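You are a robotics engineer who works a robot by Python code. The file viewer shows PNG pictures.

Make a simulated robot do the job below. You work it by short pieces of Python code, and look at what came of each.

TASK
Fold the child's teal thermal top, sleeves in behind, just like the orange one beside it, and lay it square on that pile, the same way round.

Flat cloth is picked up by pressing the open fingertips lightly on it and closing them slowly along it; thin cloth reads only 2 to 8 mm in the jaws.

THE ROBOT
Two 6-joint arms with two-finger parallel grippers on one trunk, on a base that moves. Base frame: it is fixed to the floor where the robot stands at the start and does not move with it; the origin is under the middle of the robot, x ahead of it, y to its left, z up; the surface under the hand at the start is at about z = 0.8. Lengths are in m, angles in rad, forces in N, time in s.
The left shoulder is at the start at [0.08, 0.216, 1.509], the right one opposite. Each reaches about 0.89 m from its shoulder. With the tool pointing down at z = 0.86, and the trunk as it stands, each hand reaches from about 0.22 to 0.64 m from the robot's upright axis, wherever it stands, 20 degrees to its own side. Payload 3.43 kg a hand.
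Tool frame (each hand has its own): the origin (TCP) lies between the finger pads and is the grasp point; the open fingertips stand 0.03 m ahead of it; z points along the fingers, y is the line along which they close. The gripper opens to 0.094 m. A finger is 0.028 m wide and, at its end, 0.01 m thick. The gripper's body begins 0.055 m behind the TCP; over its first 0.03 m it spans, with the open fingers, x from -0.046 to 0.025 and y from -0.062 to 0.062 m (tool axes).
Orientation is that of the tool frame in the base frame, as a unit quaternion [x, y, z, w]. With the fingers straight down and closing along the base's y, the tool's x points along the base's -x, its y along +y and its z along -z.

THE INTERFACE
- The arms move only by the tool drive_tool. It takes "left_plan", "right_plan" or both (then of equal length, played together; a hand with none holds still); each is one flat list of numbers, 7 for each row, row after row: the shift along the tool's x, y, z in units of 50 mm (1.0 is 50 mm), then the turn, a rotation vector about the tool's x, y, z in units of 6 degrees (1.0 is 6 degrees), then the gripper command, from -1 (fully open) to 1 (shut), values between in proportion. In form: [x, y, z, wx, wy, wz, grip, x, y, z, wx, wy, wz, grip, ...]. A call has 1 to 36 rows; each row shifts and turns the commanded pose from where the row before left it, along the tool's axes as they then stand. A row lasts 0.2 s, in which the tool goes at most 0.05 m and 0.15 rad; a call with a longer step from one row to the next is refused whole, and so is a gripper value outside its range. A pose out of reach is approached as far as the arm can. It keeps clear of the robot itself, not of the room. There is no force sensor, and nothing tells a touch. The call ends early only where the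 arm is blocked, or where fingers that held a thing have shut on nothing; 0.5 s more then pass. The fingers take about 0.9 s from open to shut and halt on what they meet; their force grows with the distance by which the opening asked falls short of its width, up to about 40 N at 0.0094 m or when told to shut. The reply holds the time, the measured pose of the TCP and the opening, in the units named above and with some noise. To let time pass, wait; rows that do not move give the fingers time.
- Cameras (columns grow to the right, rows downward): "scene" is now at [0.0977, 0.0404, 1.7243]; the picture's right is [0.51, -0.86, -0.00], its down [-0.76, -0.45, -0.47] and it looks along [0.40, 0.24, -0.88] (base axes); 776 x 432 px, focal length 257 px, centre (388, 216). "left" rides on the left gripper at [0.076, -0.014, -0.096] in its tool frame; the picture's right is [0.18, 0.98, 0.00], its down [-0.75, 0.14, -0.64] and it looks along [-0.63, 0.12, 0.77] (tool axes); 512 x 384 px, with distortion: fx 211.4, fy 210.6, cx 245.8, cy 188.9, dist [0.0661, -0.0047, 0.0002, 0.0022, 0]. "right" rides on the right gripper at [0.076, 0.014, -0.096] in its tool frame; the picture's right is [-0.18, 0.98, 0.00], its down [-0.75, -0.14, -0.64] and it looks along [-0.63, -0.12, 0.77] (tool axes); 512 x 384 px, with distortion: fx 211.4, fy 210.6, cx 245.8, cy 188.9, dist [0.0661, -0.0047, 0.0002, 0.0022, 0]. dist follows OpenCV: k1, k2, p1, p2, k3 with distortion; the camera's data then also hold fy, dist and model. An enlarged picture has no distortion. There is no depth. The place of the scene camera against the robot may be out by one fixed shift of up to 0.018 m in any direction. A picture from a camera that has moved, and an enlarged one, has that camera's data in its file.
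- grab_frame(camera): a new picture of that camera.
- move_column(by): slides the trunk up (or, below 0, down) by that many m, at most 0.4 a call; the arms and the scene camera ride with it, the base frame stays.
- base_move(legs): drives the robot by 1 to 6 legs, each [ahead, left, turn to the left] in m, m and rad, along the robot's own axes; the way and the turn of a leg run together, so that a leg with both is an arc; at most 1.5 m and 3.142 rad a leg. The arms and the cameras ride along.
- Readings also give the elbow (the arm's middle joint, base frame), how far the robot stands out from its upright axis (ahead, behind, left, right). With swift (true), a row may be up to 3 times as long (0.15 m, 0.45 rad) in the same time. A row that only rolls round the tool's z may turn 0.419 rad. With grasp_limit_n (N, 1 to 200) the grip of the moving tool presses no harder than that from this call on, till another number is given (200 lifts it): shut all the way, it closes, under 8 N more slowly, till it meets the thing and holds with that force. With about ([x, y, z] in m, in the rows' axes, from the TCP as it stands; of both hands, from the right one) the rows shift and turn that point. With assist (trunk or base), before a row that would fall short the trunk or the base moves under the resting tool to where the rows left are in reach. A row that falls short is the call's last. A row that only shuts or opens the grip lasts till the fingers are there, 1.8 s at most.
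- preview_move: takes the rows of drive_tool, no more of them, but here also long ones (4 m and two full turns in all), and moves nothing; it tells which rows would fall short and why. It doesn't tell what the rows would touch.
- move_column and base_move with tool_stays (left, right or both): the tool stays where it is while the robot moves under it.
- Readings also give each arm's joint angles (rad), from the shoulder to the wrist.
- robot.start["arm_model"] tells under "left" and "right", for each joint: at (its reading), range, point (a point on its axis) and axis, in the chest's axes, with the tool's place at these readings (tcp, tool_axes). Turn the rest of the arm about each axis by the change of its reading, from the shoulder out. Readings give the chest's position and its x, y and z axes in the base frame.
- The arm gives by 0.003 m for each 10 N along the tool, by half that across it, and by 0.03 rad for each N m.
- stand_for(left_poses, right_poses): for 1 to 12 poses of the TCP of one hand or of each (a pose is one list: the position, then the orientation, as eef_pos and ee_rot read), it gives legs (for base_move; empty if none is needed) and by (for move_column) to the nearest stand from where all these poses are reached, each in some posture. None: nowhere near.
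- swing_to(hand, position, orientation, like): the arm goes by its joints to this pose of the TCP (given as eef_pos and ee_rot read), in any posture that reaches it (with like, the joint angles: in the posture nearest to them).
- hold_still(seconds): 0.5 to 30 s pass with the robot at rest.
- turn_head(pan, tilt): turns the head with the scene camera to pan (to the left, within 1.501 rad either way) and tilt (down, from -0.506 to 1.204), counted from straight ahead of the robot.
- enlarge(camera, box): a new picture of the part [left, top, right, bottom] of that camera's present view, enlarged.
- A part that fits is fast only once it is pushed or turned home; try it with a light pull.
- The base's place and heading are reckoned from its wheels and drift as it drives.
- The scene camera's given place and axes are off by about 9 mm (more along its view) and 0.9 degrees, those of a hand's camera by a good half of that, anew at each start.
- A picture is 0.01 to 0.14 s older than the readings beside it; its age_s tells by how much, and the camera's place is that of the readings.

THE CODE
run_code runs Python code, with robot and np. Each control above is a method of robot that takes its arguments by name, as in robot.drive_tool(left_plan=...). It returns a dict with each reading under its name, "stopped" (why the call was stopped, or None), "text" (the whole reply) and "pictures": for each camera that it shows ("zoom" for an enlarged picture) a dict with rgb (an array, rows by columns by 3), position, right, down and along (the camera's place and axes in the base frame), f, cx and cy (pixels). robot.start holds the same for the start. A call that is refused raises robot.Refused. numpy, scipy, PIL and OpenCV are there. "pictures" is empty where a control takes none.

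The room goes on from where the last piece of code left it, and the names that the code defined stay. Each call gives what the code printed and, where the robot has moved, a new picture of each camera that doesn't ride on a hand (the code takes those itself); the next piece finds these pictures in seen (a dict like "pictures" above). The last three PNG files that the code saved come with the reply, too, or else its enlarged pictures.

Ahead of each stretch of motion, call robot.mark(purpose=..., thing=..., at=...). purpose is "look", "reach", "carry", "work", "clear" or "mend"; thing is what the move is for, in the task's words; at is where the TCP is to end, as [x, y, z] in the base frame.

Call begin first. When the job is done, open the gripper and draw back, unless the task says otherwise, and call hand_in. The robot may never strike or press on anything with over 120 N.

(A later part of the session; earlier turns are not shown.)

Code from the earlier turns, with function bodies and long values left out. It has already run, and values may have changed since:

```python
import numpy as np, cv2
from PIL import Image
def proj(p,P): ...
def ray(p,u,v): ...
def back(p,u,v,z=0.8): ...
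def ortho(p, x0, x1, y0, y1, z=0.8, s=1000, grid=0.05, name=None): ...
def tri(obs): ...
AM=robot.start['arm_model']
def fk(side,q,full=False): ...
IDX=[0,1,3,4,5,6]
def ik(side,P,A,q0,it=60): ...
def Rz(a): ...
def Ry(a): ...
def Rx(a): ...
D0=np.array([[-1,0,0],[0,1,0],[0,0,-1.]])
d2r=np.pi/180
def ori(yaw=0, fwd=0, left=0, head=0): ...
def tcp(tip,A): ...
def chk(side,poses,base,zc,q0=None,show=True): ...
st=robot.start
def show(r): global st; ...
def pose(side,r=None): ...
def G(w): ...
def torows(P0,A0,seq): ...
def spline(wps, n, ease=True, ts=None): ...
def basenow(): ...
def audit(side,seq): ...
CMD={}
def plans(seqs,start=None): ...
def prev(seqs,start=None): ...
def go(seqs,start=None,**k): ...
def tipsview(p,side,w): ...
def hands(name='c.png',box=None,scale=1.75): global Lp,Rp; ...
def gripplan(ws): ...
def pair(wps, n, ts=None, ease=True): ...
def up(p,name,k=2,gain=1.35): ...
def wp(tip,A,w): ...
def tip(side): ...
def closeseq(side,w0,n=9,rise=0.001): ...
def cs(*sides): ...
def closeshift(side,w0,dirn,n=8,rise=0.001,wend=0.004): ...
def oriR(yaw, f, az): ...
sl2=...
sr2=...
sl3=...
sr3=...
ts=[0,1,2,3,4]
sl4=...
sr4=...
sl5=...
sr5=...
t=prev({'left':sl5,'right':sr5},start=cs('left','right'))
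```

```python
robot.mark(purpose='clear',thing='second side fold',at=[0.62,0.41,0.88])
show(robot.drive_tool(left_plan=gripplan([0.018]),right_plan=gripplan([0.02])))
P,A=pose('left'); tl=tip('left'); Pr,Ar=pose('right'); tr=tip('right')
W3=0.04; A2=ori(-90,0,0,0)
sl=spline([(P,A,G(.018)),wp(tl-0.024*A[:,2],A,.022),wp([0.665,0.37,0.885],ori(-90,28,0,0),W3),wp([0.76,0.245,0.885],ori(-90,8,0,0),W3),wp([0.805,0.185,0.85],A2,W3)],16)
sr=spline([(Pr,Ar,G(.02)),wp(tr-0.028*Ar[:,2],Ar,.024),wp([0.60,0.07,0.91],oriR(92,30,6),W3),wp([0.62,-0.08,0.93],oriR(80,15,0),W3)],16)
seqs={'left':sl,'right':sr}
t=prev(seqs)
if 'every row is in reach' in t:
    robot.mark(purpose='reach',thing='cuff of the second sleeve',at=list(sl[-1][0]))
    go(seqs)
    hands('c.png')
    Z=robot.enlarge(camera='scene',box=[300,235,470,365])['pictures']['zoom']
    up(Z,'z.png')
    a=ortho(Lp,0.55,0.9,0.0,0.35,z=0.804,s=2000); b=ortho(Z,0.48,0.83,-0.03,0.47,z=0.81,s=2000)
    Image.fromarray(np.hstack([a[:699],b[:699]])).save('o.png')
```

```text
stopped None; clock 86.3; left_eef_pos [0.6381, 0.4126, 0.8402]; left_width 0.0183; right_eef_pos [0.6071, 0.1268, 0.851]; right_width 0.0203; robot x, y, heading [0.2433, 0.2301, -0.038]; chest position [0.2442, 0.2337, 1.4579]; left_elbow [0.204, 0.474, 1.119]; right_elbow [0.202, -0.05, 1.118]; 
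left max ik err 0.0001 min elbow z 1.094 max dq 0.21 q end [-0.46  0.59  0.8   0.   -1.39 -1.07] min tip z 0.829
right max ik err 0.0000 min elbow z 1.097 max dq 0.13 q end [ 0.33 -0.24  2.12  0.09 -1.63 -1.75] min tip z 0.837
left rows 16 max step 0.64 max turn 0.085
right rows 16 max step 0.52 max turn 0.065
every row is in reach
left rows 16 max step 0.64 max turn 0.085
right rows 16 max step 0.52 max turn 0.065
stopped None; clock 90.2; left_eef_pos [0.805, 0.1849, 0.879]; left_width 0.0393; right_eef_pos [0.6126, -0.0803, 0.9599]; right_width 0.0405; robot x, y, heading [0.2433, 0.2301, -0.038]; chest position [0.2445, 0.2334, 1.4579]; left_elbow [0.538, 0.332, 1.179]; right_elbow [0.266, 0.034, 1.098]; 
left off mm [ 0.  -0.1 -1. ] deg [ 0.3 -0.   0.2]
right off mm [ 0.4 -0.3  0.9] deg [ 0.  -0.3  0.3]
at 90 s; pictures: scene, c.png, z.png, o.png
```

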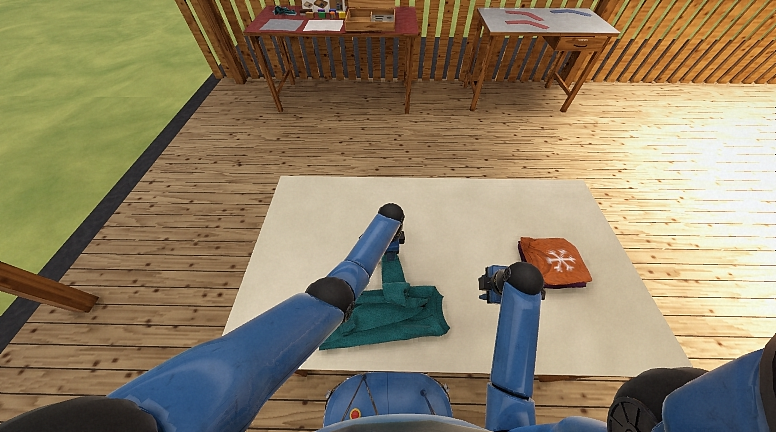

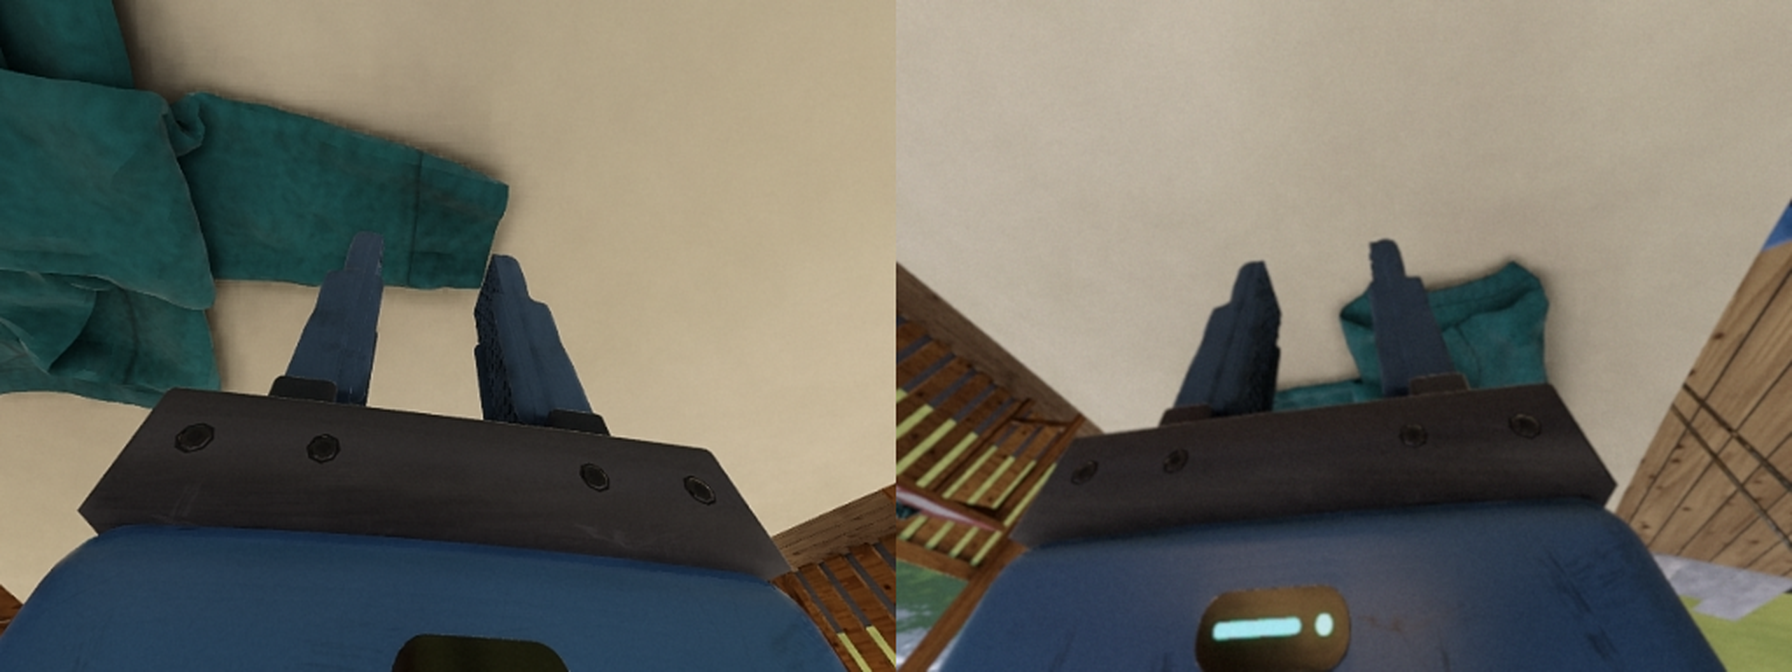

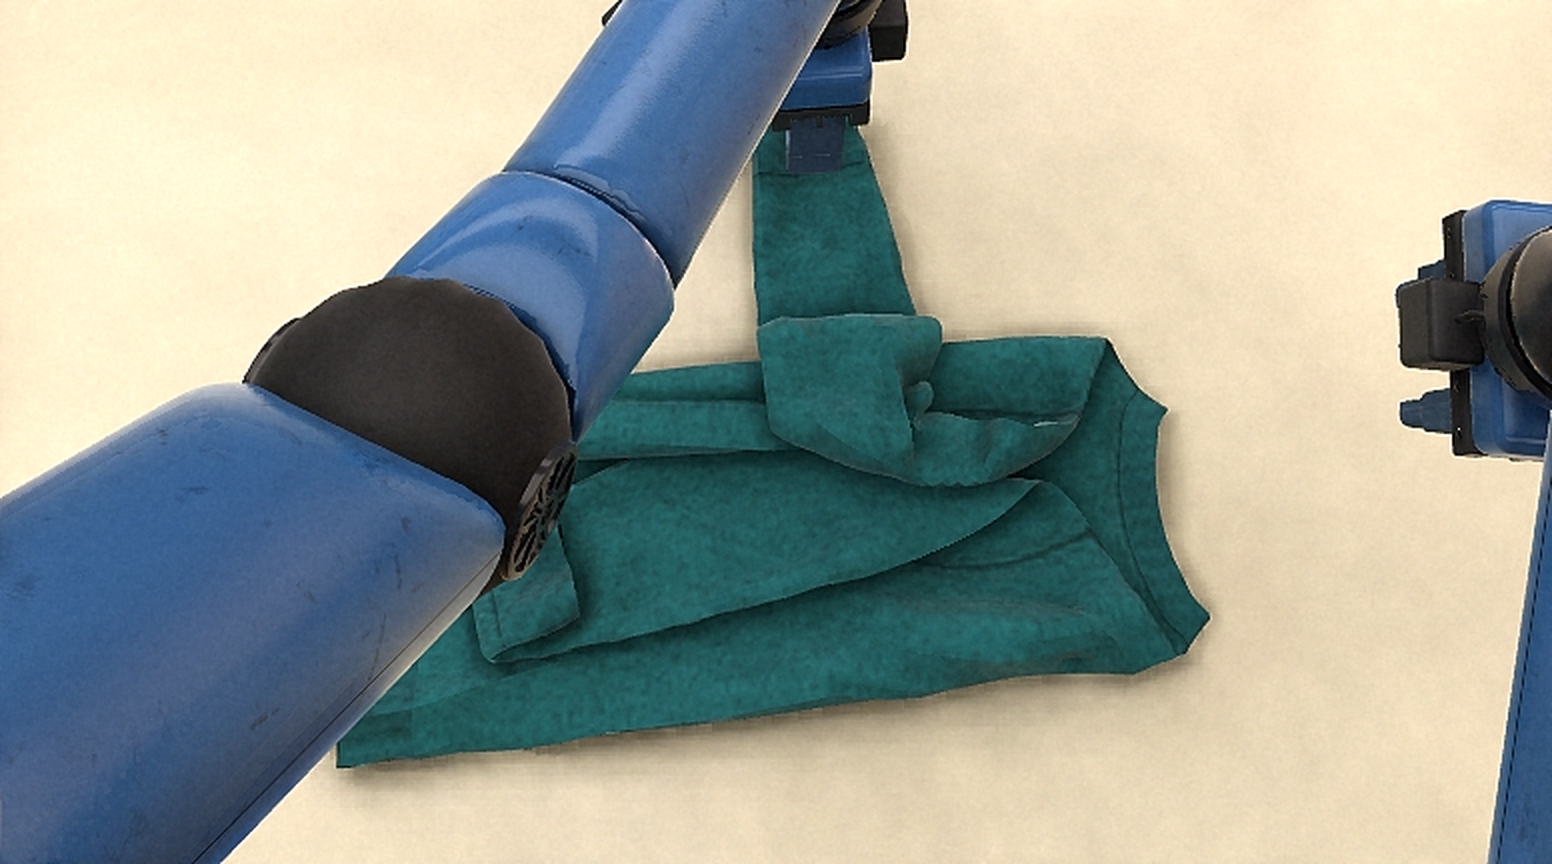

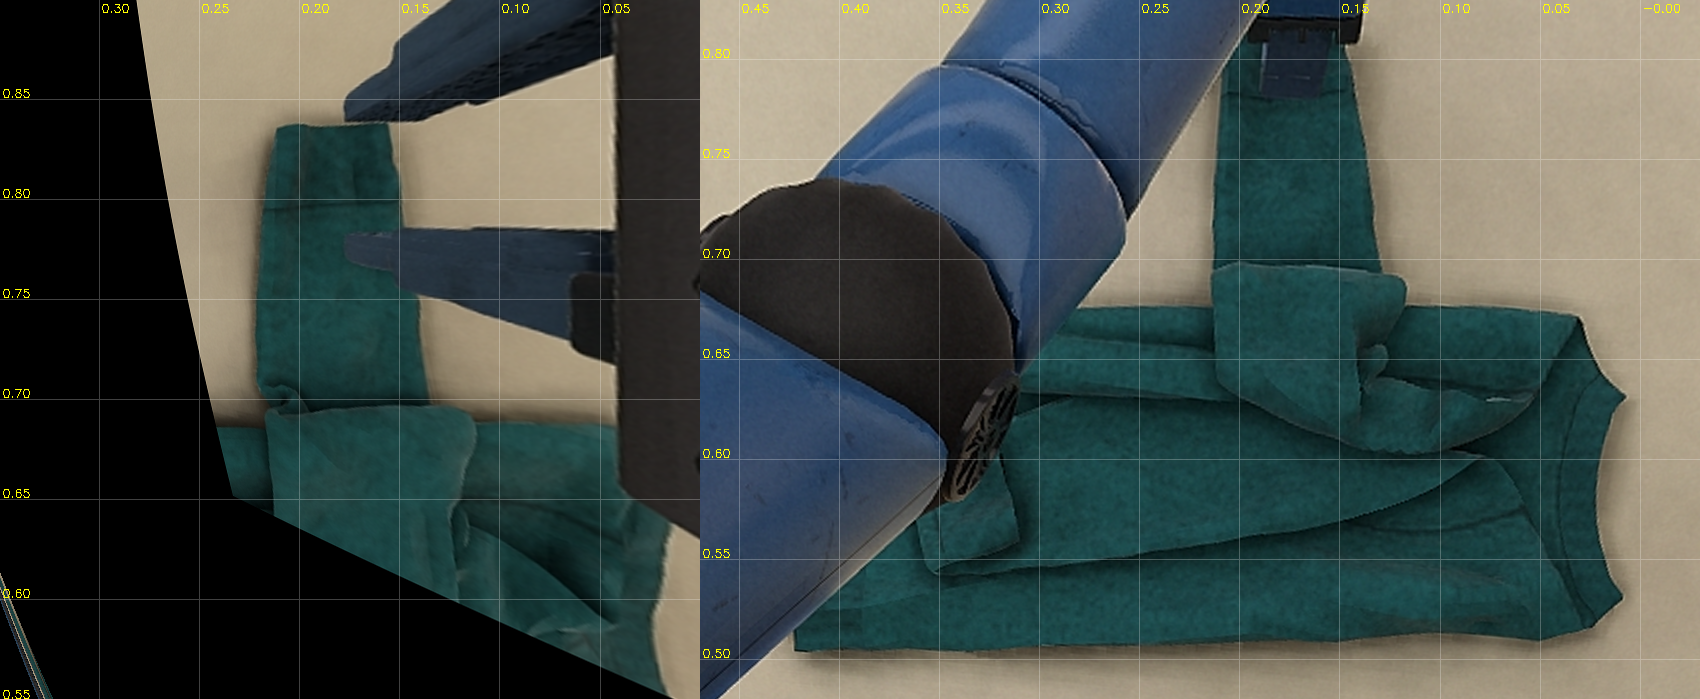

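```python
Q2=np.array([0.808,0.184,0.799])
go({'left':spline([(*pose('left'),G(W3)),wp(Q2,A2,W3)],5)})
robot.mark(purpose='work',thing='pinch the cuff of the second sleeve',at=list(tcp(Q2,A2)))
go({'left':closeshift('left',W3,[-1,0,0],n=7)},start=cs('left'))
sl=spline([(*CMD['left'][:2],1),wp([0.775,0.19,0.86],ori(-86,0,0,0),None),wp([0.71,0.21,0.955],ori(-66,4,0,0),None),wp([0.615,0.25,0.995],ori(-40,10,-5,0),None),wp([0.55,0.298,0.972],ori(-18,14,-12,0),None)],16)
sl2=spline([sl[-1],wp([0.565,0.35,0.90],ori(-4,8,-20,0),None),wp([0.585,0.378,0.835],ori(0,0,-20,0),None)],10)
t=prev({'left':sl+sl2},start=cs('left'))
if 'every row is in reach' in t and st['left_width']>0.0015:
    robot.mark(purpose='work',thing='fold the second sleeve in along the back',at=list(sl2[-1][0]))
    go({'left':sl},start=cs('left'))
hands('c.png')
Z=robot.enlarge(camera='scene',box=[300,235,470,365])['pictures']['zoom']
up(Z,'z.png')
```

```text
left rows 5 max step 0.31 max turn 0.002
stopped None; clock 91.6; left_eef_pos [0.8073, 0.1847, 0.8346]; left_width 0.0393; right_eef_pos [0.6121, -0.0798, 0.9601]; right_width 0.0405; robot x, y, heading [0.2433, 0.2301, -0.038]; chest position [0.244, 0.2338, 1.458]; left_elbow [0.583, 0.309, 1.231]; right_elbow [0.266, 0.034, 1.098]; 
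left off mm [-0.7  0.7  5.6] deg [-0.3 -0.  -0. ]
left rows 9 max step 0.06 max turn 0.000
stopped None; clock 94.1; left_eef_pos [0.7889, 0.1845, 0.8354]; left_width 0.0022; right_eef_pos [0.6125, -0.08, 0.9599]; right_width 0.0405; robot x, y, heading [0.2433, 0.2301, -0.038]; chest position [0.2445, 0.2335, 1.4584]; left_elbow [0.54, 0.327, 1.183]; right_elbow [0.266, 0.034, 1.098]; 
left off mm [-1.1  0.5  5.4] deg [-0.2 -0.  -0.3]
left max ik err 0.0001 min elbow z 1.094 max dq 0.22 q end [ 0.09 -0.28  1.83  0.35 -1.57 -0.06] min tip z 0.814
left rows 26 max step 0.74 max turn 0.103
every row is in reach
left rows 16 max step 0.74 max turn 0.103
stopped None; clock 97.6; left_eef_pos [0.5414, 0.3059, 1.0056]; left_width 0.002; right_eef_pos [0.6122, -0.0799, 0.9601]; right_width 0.0405; robot x, y, heading [0.2433, 0.2301, -0.038]; chest position [0.244, 0.2338, 1.4584]; left_elbow [0.23, 0.51, 1.115]; right_elbow [0.266, 0.034, 1.098]; 
left off mm [-1.3  1.8  5.1] deg [ 0.1 -0.3  0. ]
at 98 s; pictures: scene, c.png, z.png
```

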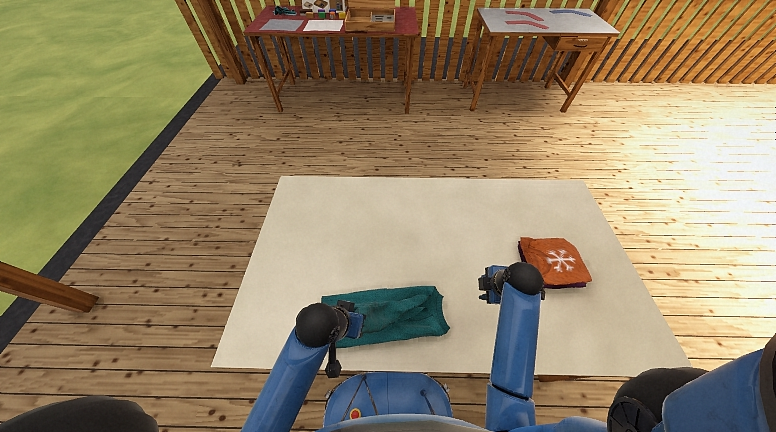

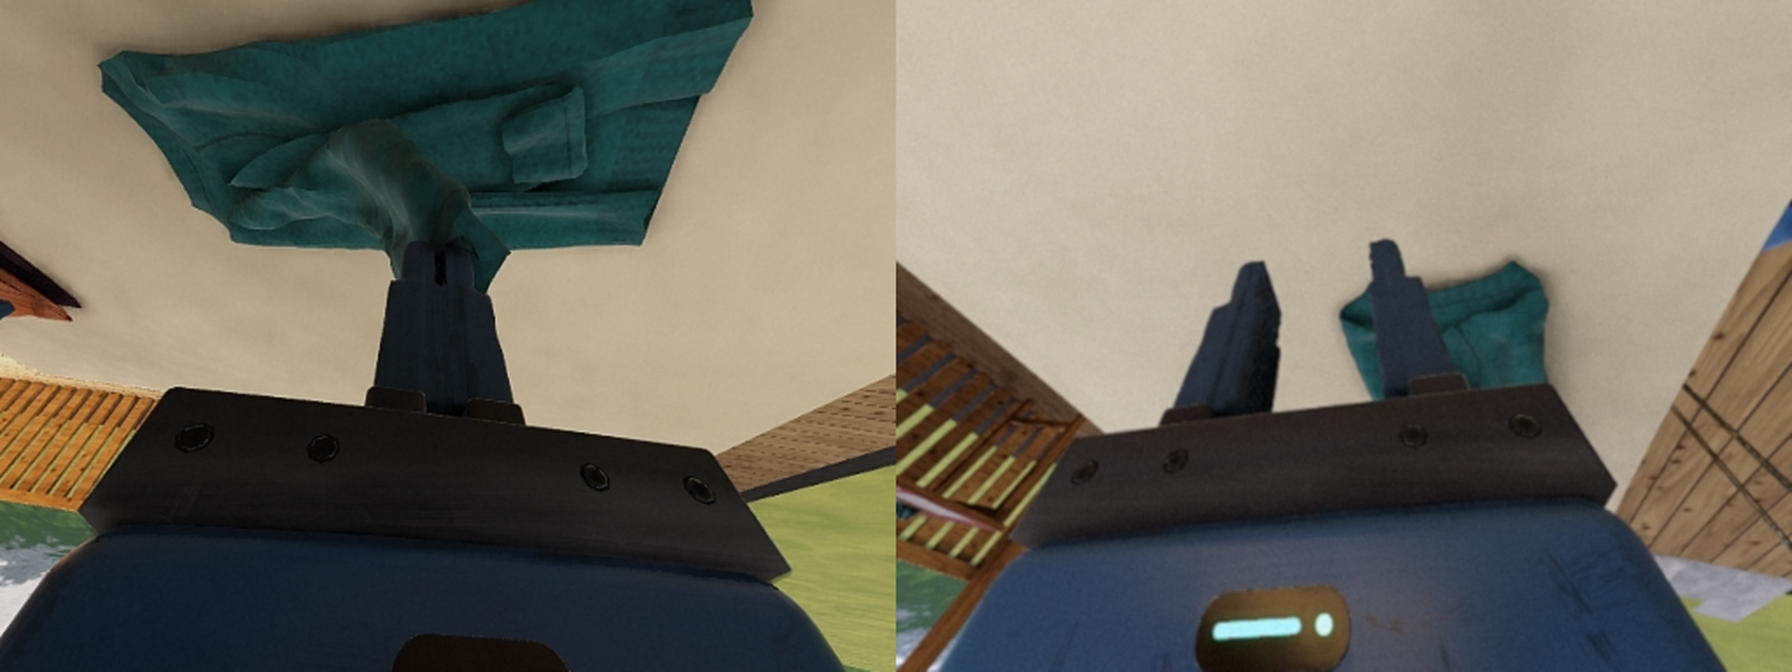

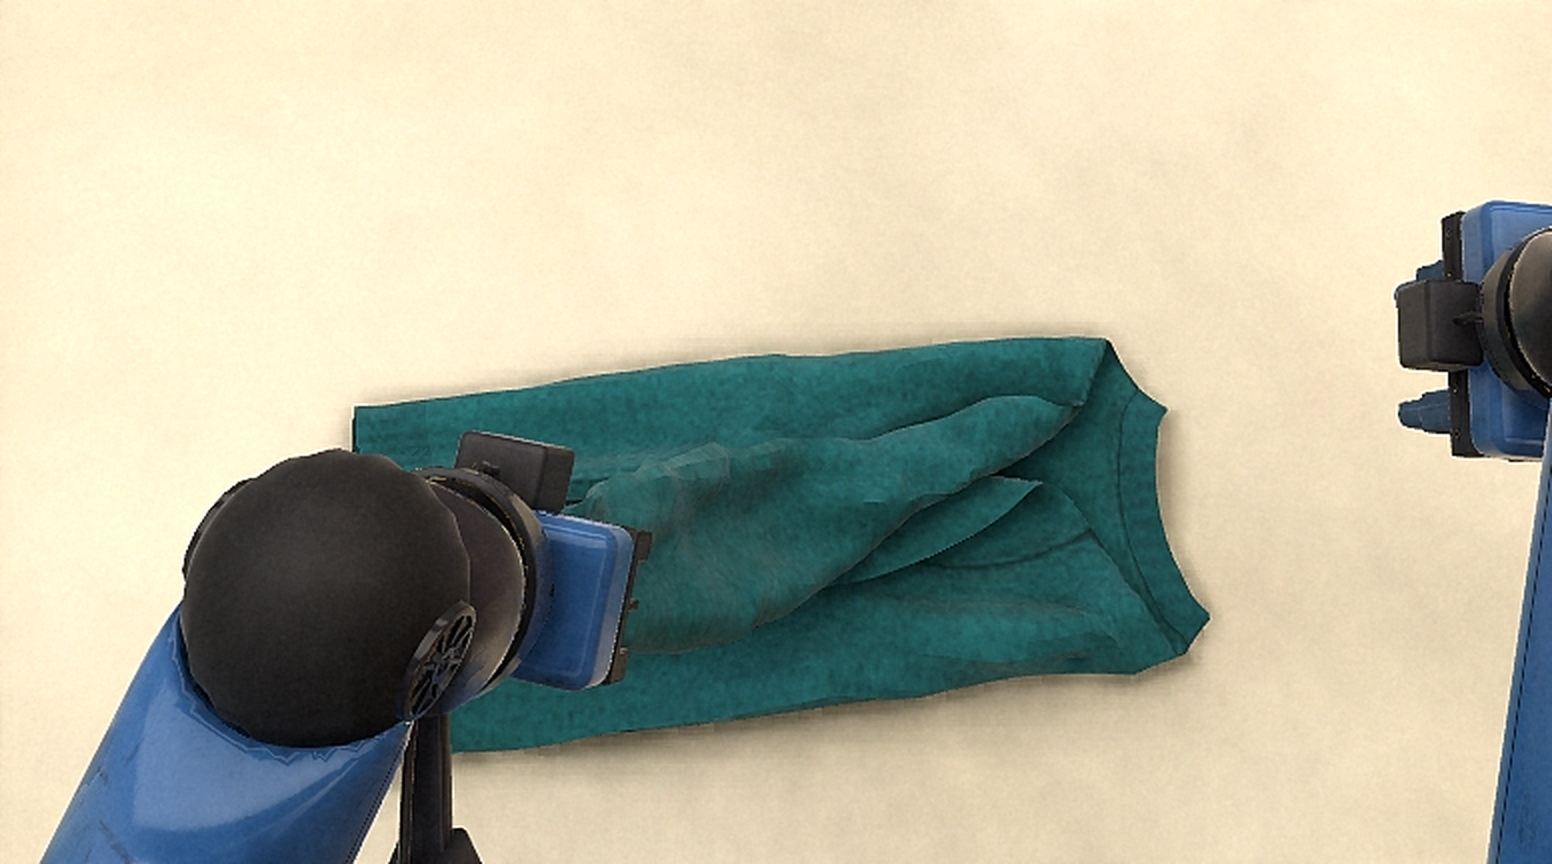

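```python
sl2=spline([(*pose('left'),1),wp([0.585,0.35,0.905],ori(-8,8,-18,0),None),wp([0.622,0.378,0.826],ori(-6,0,-16,0),None)],10)
t=prev({'left':sl2})
if 'every row is in reach' in t:
    go({'left':sl2})
    hands('c.png')
    Z=robot.enlarge(camera='scene',box=[300,235,470,365])['pictures']['zoom']
    up(Z,'z.png')
```

```text
left max ik err 0.0000 min elbow z 1.095 max dq 0.12 q end [ 0.03 -0.18  1.73  0.28 -1.55 -0.1 ] min tip z 0.826
left rows 10 max step 0.47 max turn 0.059
every row is in reach
left rows 10 max step 0.47 max turn 0.059
stopped None; clock 100.4; left_eef_pos [0.6224, 0.3856, 0.8533]; left_width 0.002; right_eef_pos [0.6124, -0.0799, 0.9599]; right_width 0.0405; robot x, y, heading [0.2433, 0.2301, -0.038]; chest position [0.2445, 0.2336, 1.4584]; left_elbow [0.307, 0.446, 1.095]; right_elbow [0.266, 0.034, 1.098]; 
left off mm [ 0.4 -0.7 -1.5] deg [-0.3  0.3 -0.2]
at 101 s; pictures: scene, c.png, z.png
```

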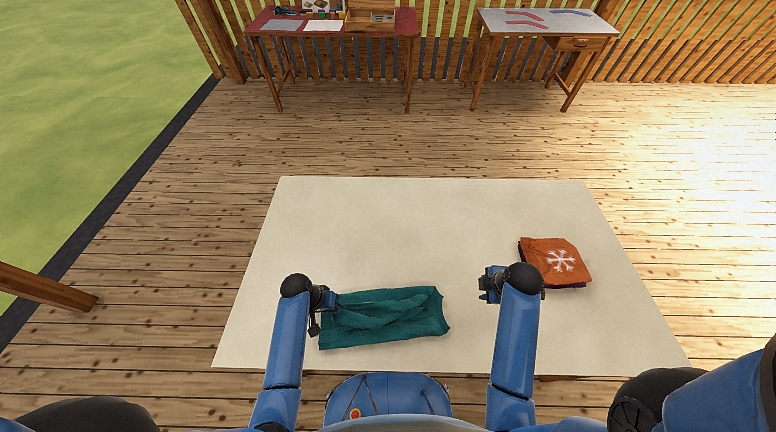

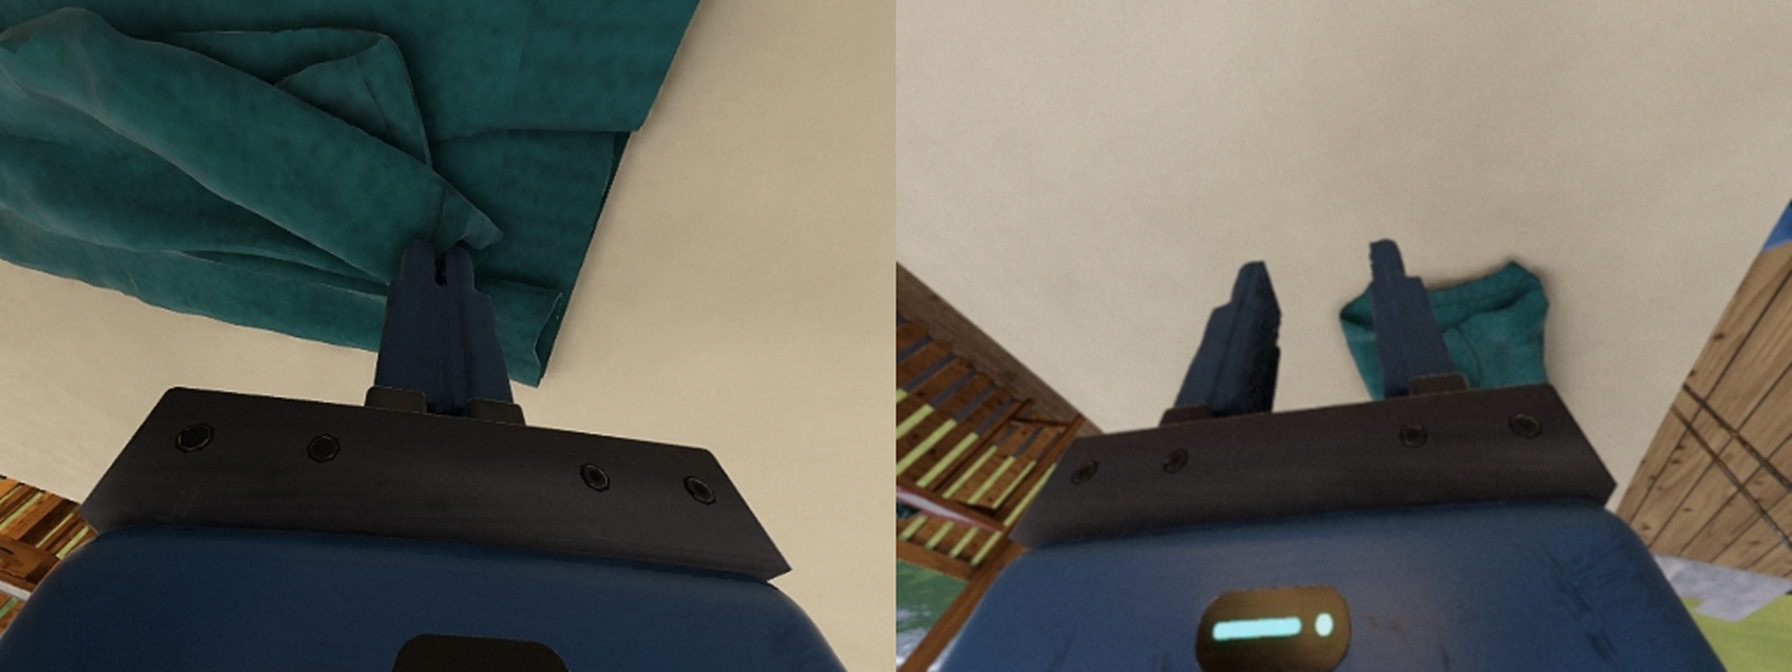

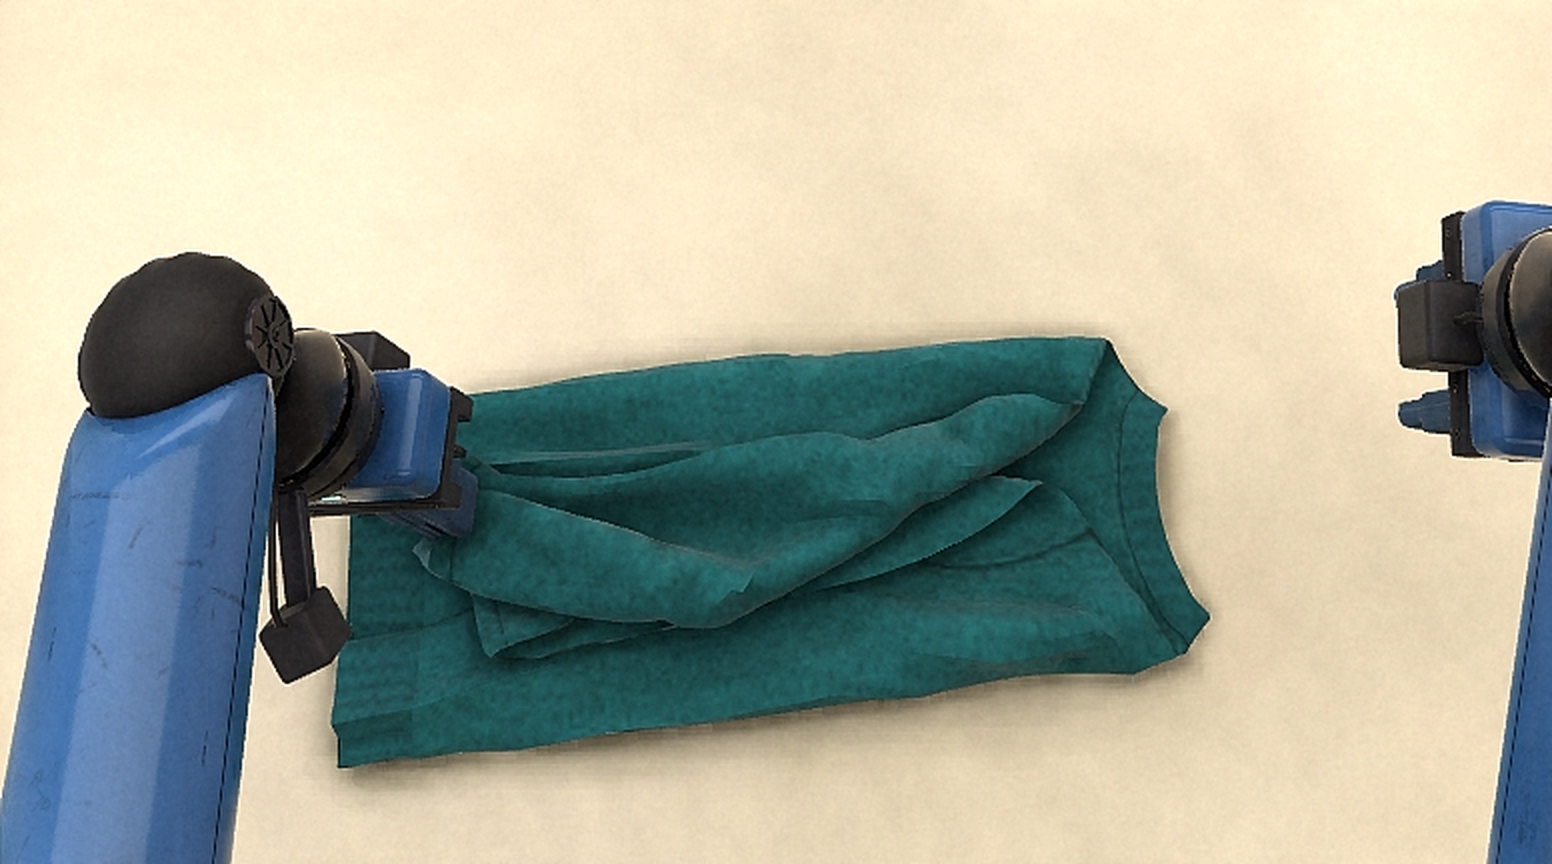

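```python
def segdist(p1,q1,p2,q2):
    d1=q1-p1; d2=q2-p2; r=p1-p2; a=d1@d1; e=d2@d2; f=d2@r
    if a<1e-12 and e<1e-12: return np.linalg.norm(r)
    if a<1e-12: s=0; t=np.clip(f/e,0,1)
    else:
        c=d1@r
        if e<1e-12: t=0; s=np.clip(-c/a,0,1)
        else:
            b=d1@d2; den=a*e-b*b
            s=np.clip((b*f-c*e)/den,0,1) if den>1e-12 else 0
            t=(b*s+f)/e
            if t<0: t=0; s=np.clip(-c/a,0,1)
            elif t>1: t=1; s=np.clip((b-c)/a,0,1)
    return np.linalg.norm(p1+d1*s-p2-d2*t)
def caps(side,q):
    P,A,pts,_=fk(side,q,True); T=lambda *v:P+A@np.array(v); sg=-1 if side=='left' else 1
    return [(pts[2],pts[3],0.06),(pts[3],pts[5],0.048),(pts[5],T(0,0,-0.11),0.04),(T(-0.01,-0.035,-0.085),T(-0.01,0.035,-0.085),0.036),(T(-0.048,0,-0.10),T(-0.048,0,-0.135),0.024),(T(0.076,sg*0.014,-0.1),T(0.04,0,-0.15),0.024),(T(0,0,0.02),T(0,0,-0.05),0.018)]
def clear2(ql,qr):
    cl,cr=caps('left',ql),caps('right',qr)
    aa=min(segdist(a[0],a[1],b[0],b[1])-a[2]-b[2] for a in cl for b in cr)
    tor=min(segdist(a[0],a[1],np.array([0,y,-0.05]),np.array([0,y,-0.6]))-a[2]-0.11 for a in cl+cr for y in (-0.025,0.025))
    return aa,tor
def OY(yaw,ly,lx):  # closing line along y; fingers lean to +y by ly, and (about the closing line) to +x by lx
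    return Rx(ly*d2r)@Ry(-lx*d2r)@Rz(yaw*d2r)@D0
def evalstand(b,zc,pairs,verbose=False):
    B=Rz(b[2]); o=np.array([b[0],b[1],zc]); ql=np.array([0,0,0,1.6,0,-1.6,-0.6]); qr=np.array([0,0.3,0,1.2,0,-1.5,-2.3]); worst=[0,1,1,1,2]
    for (Pl,Al),(Pr,Ar) in pairs:
        ql,el=ik('left',B.T@(Pl-o),B.T@Al,ql,40); qr,er=ik('right',B.T@(Pr-o),B.T@Ar,qr,40)
        if max(el,er)>0.003 and not verbose: return None
        aa,tor=clear2(ql,qr)
        lim=min(min((q-np.array(AM[s]['range'])[:,0])[IDX].min(),(np.array(AM[s]['range'])[:,1]-q)[IDX].min(),q[3]-0.45) for s,q in (('left',ql),('right',qr)))
        sing=min(abs(ql[5]),abs(qr[5]))
        worst=[max(worst[0],el,er),min(worst[1],aa),min(worst[2],tor),min(worst[3],lim),min(worst[4],sing)]
        if verbose: print(ql[IDX].round(2),qr[IDX].round(2),'err %.3f arms %.3f torso %.3f'%(max(el,er),aa,tor))
    return worst
def pr(y,z,ly,xl,xr,sl_=16,sr_=-4):
    Al=OY(0,ly,sl_); Ar=OY(180,ly,sr_)
    return (tcp([xl,y,z],Al),Al),(tcp([xr,y,z],Ar),Ar)
Dp=[pr(0.06,0.85,0,.546,.668),pr(0.06,0.80,0,.546,.668),pr(0.225,0.95,0,.546,.668),pr(0.365,0.84,-10,.546,.668),pr(0.365,0.89,-10,.546,.668),pr(0.24,0.81,25,.56,.65,20,-12),pr(0.3,1.08,35,.56,.65,20,-12)]
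res=[]
for th in (0,15,30,45):
  for bx in (0.10,0.15,0.2):
    for by in (-0.15,-0.08,0,0.08,0.16):
      for zc in (1.36,1.41,1.458):
        w=evalstand((bx,by,th*d2r),zc,Dp)
        if w: res.append((min(w[1],w[2]+0.02,w[3]/4),th,bx,by,zc,np.round(w,3)))
res.sort(key=lambda r:-r[0])
for r in res[:15]: print(r)
print(len(res))
```

```text
(np.float64(-0.03972420554766991), 45, 0.2, 0.08, 1.458, array([ 1.000e-03, -4.000e-02, -4.400e-02,  0.000e+00,  1.152e+00]))
(np.float64(-0.047440543206633), 45, 0.15, 0.08, 1.458, array([ 0.   , -0.047, -0.039,  0.019,  1.057]))
(np.float64(-0.05285438517584889), 30, 0.2, 0.08, 1.458, array([ 0.   , -0.017, -0.015, -0.211,  1.214]))
3
at 101 s; pictures: none, as the robot has not moved
```

```python
for b in [(0.2,0.08,30*d2r),(0.15,0.0,30*d2r),(0.243,0.23,-0.04)]:
    print(b); evalstand(b,1.458,Dp,True)
```

```text
(0.2, 0.08, 0.5235987755982988)
[-1.18  0.13  1.46 -0.17 -1.38  0.67] [ 0.13 -0.07  1.72  0.03 -1.72 -2.75] err 0.000 arms -0.017 torso -0.012
[-1.18  0.16  1.27 -0.18 -1.21  0.7 ] [ 0.13 -0.05  1.55  0.03 -1.56 -2.75] err 0.000 arms -0.007 torso -0.015
[-0.77 -0.04  1.99 -0.07 -1.67  0.23] [-0.24  0.21  1.7   0.05 -1.97 -2.36] err 0.000 arms 0.025 torso 0.030
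[-0.23 -0.06  1.64  0.25 -1.37 -0.29] [-0.47  0.86  0.24 -0.04 -1.28 -2.13] err 0.000 arms 0.025 torso 0.036
[-0.23 -0.06  1.8   0.24 -1.52 -0.26] [-0.47  0.67  0.78 -0.04 -1.63 -2.14] err 0.000 arms 0.025 torso 0.036
[-0.99  0.03  1.38 -0.55 -1.31  0.51] [-0.05  0.11  1.31  0.49 -1.39 -2.69] err 0.000 arms 0.021 torso 0.013
[-0.92  0.09  2.13 -0.75 -1.95 -0.1 ] [-0.11  0.23  1.96  0.66 -1.91 -2.26] err 0.000 arms 0.021 torso 0.012
(0.15, 0.0, 0.5235987755982988)
[-0.95  0.14  1.46 -0.12 -1.34  0.43] [-0.    0.16  1.46  0.04 -1.68 -2.61] err 0.000 arms 0.008 torso 0.007
[-0.95  0.17  1.27 -0.12 -1.18  0.46] [-0.    0.18  1.27  0.04 -1.51 -2.62] err 0.000 arms 0.017 torso 0.006
[-0.53  0.06  1.87 -0.   -1.65  0.  ] [-0.28  0.47  1.31  0.05 -1.84 -2.32] err 0.000 arms 0.025 torso 0.035
[-0.08  0.16  1.39  0.28 -1.37 -0.45] [-0.47  0.98  0.11 -0.03 -1.23 -2.13] err 0.075 arms 0.018 torso 0.043
[-0.08  0.15  1.56  0.27 -1.53 -0.41] [-0.47  1.04  0.11 -0.03 -1.3  -2.13] err 0.053 arms 0.017 torso 0.042
[-0.74  0.09  1.31 -0.52 -1.17  0.29] [-0.07  2.16  0.03  1.06 -1.79 -3.  ] err 0.970 arms 0.339 torso 0.025
[-0.67  0.15  2.04 -0.64 -1.81 -0.25] [-0.03  2.16  0.03  1.08 -1.51 -3.  ] err 0.734 arms 0.275 torso 0.029
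(0.243, 0.23, -0.04)
[-1.16  0.15  1.44 -0.26 -1.49  1.2 ] [-0.17  0.05  1.6   0.01 -1.71 -3.  ] err 0.002 arms -0.064 torso -0.012
[-1.16  0.18  1.25 -0.27 -1.33  1.25] [-0.17  0.07  1.42  0.01 -1.55 -3.  ] err 0.003 arms -0.040 torso -0.015
[-0.93 -0.23  2.16 -0.23 -1.77  0.9 ] [-0.56  0.22  1.69  0.04 -1.97 -2.6 ] err 0.000 arms 0.005 torso 0.020
[-0.21 -0.55  2.02  0.1  -1.16  0.25] [-0.86  0.63  0.69 -0.07 -1.49 -2.31] err 0.000 arms 0.025 torso 0.015
[-0.21 -0.57  2.19  0.1  -1.31  0.26] [-0.86  0.57  0.96 -0.07 -1.7  -2.32] err 0.000 arms 0.025 torso 0.015
[-1.07 -0.04  1.46 -0.51 -1.64  1.05] [-0.37  0.18  1.23  0.48 -1.48 -2.92] err 0.000 arms 0.003 torso 0.004
[-1.06  0.01  2.26 -0.97 -2.01  0.29] [-0.43  0.27  1.9   0.73 -2.01 -2.44] err 0.148 arms -0.024 torso 0.004
at 101 s; pictures: none, as the robot has not moved
```

```python
Dp=[pr(0.06,0.85,0,.546,.668,16,-4),pr(0.06,0.80,0,.546,.668,16,-4),pr(0.225,0.95,10,.546,.668,18,0),pr(0.365,0.84,15,.546,.668,20,2),pr(0.365,0.89,15,.546,.668,20,2),pr(0.24,0.81,25,.56,.65,22,-8),pr(0.3,1.08,45,.56,.65,24,-4)]
res=[]
for th in (10,20,30,40):
  for bx in (0.12,0.16,0.2):
    for by in (-0.16,-0.11,-0.06,-0.01):
      for zc in (1.38,1.42,1.458):
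        w=evalstand((bx,by,th*d2r),zc,Dp)
        if w: res.append((round(min(w[1],w[2]+0.01,w[3]/4),3),th,bx,by,zc,np.round(w,3)))
res.sort(key=lambda r:-r[0])
for r in res[:15]: print(r)
print(len(res))
```

```text
(np.float64(0.012), 20, 0.2, -0.01, 1.38, array([0.   , 0.012, 0.026, 0.091, 1.241]))
(np.float64(0.012), 30, 0.16, -0.01, 1.38, array([0.   , 0.012, 0.01 , 0.069, 1.312]))
(np.float64(0.012), 30, 0.16, -0.01, 1.42, array([0.   , 0.012, 0.01 , 0.179, 1.149]))
(np.float64(0.012), 30, 0.2, -0.06, 1.38, array([0.   , 0.012, 0.028, 0.09 , 1.215]))
(np.float64(0.012), 30, 0.2, -0.01, 1.42, array([0.   , 0.012, 0.014, 0.15 , 1.225]))
(np.float64(0.012), 30, 0.2, -0.01, 1.458, array([0.   , 0.012, 0.014, 0.207, 1.055]))
(np.float64(0.012), 40, 0.12, -0.06, 1.38, array([0.   , 0.012, 0.009, 0.108, 1.215]))
(np.float64(0.012), 40, 0.16, -0.06, 1.38, array([0.   , 0.012, 0.008, 0.071, 1.258]))
(np.float64(0.012), 40, 0.16, -0.06, 1.42, array([0.   , 0.012, 0.008, 0.182, 1.135]))
(np.float64(0.012), 40, 0.2, -0.11, 1.38, array([0.   , 0.012, 0.022, 0.089, 1.187]))
(np.float64(0.012), 40, 0.2, -0.06, 1.42, array([0.   , 0.012, 0.014, 0.156, 1.16 ]))
(np.float64(0.012), 40, 0.2, -0.06, 1.458, array([0.   , 0.012, 0.012, 0.169, 1.032]))
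(np.float64(0.011), 40, 0.2, -0.06, 1.38, array([0.   , 0.012, 0.013, 0.042, 1.275]))
(np.float64(0.011), 40, 0.2, -0.01, 1.42, array([0.000e+00, 1.200e-02, 1.000e-03, 1.070e-01, 1.223e+00]))
(np.float64(0.009), 30, 0.2, -0.01, 1.38, array([0.   , 0.012, 0.014, 0.037, 1.364]))
28
at 101 s; pictures: none, as the robot has not moved
```

```python
def vprev(b,zc,pairs,first=None):
    bn,zn=basenow(); M=Rz(bn[2]-b[2]); o=np.array([b[0],b[1],zc]); on=np.array([bn[0],bn[1],zn])
    seqs={s:[(M@(p[i][0]-o)+on,M@p[i][1],1) for p in pairs] for i,s in enumerate(('left','right'))}
    if first:
        for s in seqs: seqs[s]=[first[s]]+seqs[s]
    kw={s+'_plan':torows(*pose(s),seqs[s]) for s in seqs}
    print(robot.preview_move(**kw)['text'])
first={'left':(pose('left')[0]+[0,0,0.08],pose('left')[1],1),'right':(pose('right')[0]+[0.05,0,0.0],ori(120,0,0,0),1)}
for b in [(0.2,-0.03,30*d2r),(0.2,-0.03,24*d2r)]:
    evalstand(b,1.458,Dp,True)
    vprev(b,1.458,Dp,first)
```

```text
[-0.93 -0.02  1.65 -0.11 -1.37  0.41] [-0.13  0.09  1.55  0.04 -1.69 -2.48] err 0.000 arms 0.025 torso 0.020
[-0.93 -0.    1.47 -0.12 -1.21  0.43] [-0.13  0.11  1.37  0.04 -1.53 -2.49] err 0.000 arms 0.025 torso 0.020
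[-0.56 -0.1   2.02 -0.18 -1.61 -0.03] [-0.37  0.32  1.54  0.11 -1.72 -2.23] err 0.000 arms 0.020 torso 0.036
[-0.17 -0.08  1.64 -0.12 -1.14 -0.37] [-0.52  0.78  0.39  0.13 -0.92 -2.16] err 0.000 arms 0.020 torso 0.035
[-0.17 -0.09  1.81 -0.12 -1.3  -0.39] [-0.52  0.64  0.81  0.11 -1.21 -2.12] err 0.000 arms 0.020 torso 0.035
[-0.68 -0.08  1.5  -0.52 -1.12  0.23] [-0.28  0.29  1.08  0.44 -1.18 -2.5 ] err 0.000 arms 0.017 torso 0.035
[-0.68 -0.05  2.18 -0.78 -1.66 -0.29] [-0.3   0.27  1.83  0.56 -1.52 -2.21] err 0.000 arms 0.012 torso 0.032
every row is in reach
[-0.86 -0.08  1.71 -0.12 -1.38  0.45] [-0.25  0.16  1.46  0.04 -1.67 -2.47] err 0.000 arms 0.025 torso 0.027
[-0.86 -0.06  1.53 -0.13 -1.22  0.47] [-0.25  0.18  1.28  0.04 -1.51 -2.48] err 0.000 arms 0.025 torso 0.027
[-0.46 -0.16  2.09 -0.18 -1.61 -0.02] [-0.47  0.39  1.44  0.11 -1.69 -2.23] err 0.000 arms 0.020 torso 0.038
[-0.05 -0.15  1.7  -0.11 -1.14 -0.39] [-0.61  0.8   0.38  0.12 -0.93 -2.16] err 0.018 arms 0.014 torso 0.032
[-0.05 -0.15  1.87 -0.11 -1.29 -0.41] [-0.61  0.78  0.55  0.12 -1.09 -2.15] err 0.000 arms 0.020 torso 0.031
[-0.6  -0.15  1.56 -0.52 -1.13  0.25] [-0.39  0.37  0.95  0.44 -1.14 -2.52] err 0.000 arms 0.017 torso 0.040
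[-0.6  -0.11  2.25 -0.79 -1.68 -0.27] [-0.4   0.33  1.74  0.56 -1.49 -2.22] err 0.000 arms 0.012 torso 0.037
right hand would fall short: row 5 (row 5: the arm is stretched; short by 0.021 m and 0.017 rad; another posture of the arm reaches the last pose; with assist the robot looks for a place from which the rows are in reach)
at 101 s; pictures: scene
```

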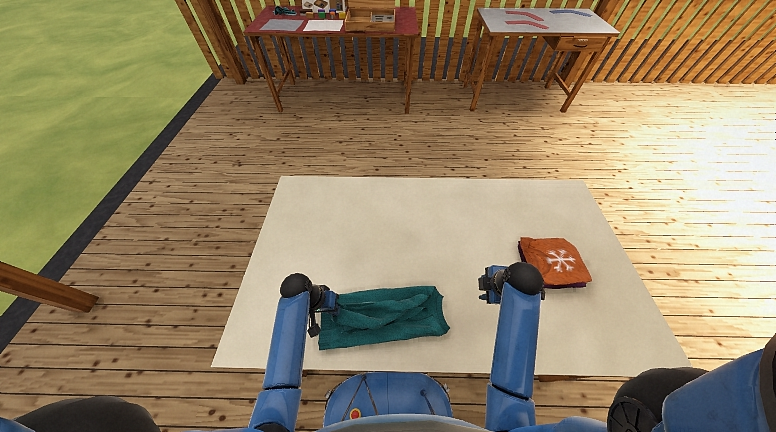

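```python
robot.mark(purpose='clear',thing='cuff of the second sleeve',at=[0.62,0.40,0.95])
show(robot.drive_tool(left_plan=gripplan([0.028])))
P,A=pose('left'); tl=tip('left')
sl=spline([(P,A,G(.028)),wp(tl-0.03*A[:,2],A,.032),wp([0.63,0.33,0.925],ori(-15,10,-5,0),.042)],7)
go({'left':sl})
def leg_to(x,y,th):
    bx,by,bt=st['robot x, y, heading']; dth=th-bt
    d=Rz(-bt-dth/2)@np.array([x-bx,y-by,0]); k=1 if abs(dth)<1e-6 else (dth/2)/np.sin(dth/2)
    return [float(d[0]*k),float(d[1]*k),float(dth)]
robot.mark(purpose='reach',thing='shoulders of the teal thermal top',at=[0.546,0.06,0.88])
lg=leg_to(0.2,-0.02,31*d2r); print(lg)
show(robot.base_move(legs=[lg]))
```

```text
stopped None; clock 101.3; left_eef_pos [0.6214, 0.3856, 0.8533]; left_width 0.028; right_eef_pos [0.6124, -0.0799, 0.96]; right_width 0.0405; robot x, y, heading [0.2433, 0.2301, -0.038]; chest position [0.2443, 0.2337, 1.4584]; left_elbow [0.306, 0.446, 1.095]; right_elbow [0.266, 0.034, 1.098]; 
left rows 7 max step 0.51 max turn 0.078
stopped None; clock 103.4; left_eef_pos [0.6256, 0.3327, 0.9551]; left_width 0.043; right_eef_pos [0.6123, -0.0798, 0.96]; right_width 0.0405; robot x, y, heading [0.2433, 0.2301, -0.038]; chest position [0.2443, 0.2338, 1.4584]; left_elbow [0.295, 0.46, 1.097]; right_elbow [0.266, 0.034, 1.098]; 
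left off mm [0.8 0.1 0.7] deg [-0.1  0.  -0. ]
[-0.10565285535405364, -0.23471920690444548, 0.5790520681182422]
stopped None; clock 105.9; left_eef_pos [0.4622, 0.2802, 0.9544]; left_width 0.043; right_eef_pos [0.6764, -0.0722, 0.9602]; right_width 0.0405; robot x, y, heading [0.1955, -0.0109, 0.536]; chest position [0.1968, -0.0097, 1.4584]; left_elbow [0.116, 0.206, 1.097]; right_elbow [0.324, -0.167, 1.098];
at 106 s; pictures: scene
```

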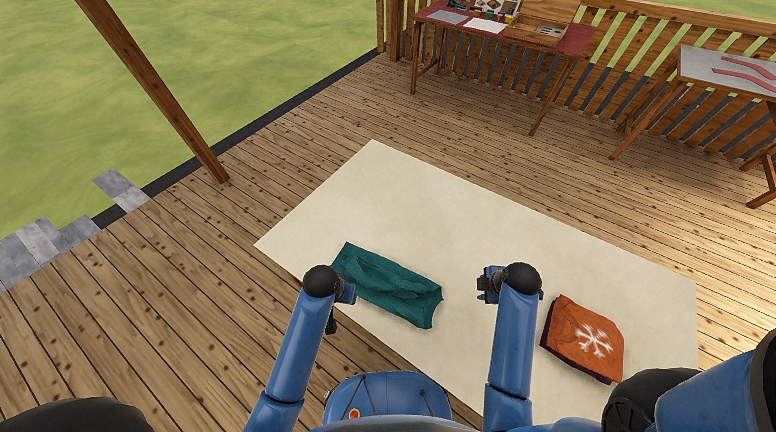

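```python
Z=robot.enlarge(camera='scene',box=[315,230,465,340])['pictures']['zoom']
up(Z,'z.png')
ortho(Z,0.47,0.75,-0.05,0.48,z=0.808,s=2600,name='o.png')
hands('c.png')
ZP=robot.enlarge(camera='scene',box=[525,285,640,392])['pictures']['zoom']
```

```text
at 106 s; pictures: z.png, o.png, c.png
```

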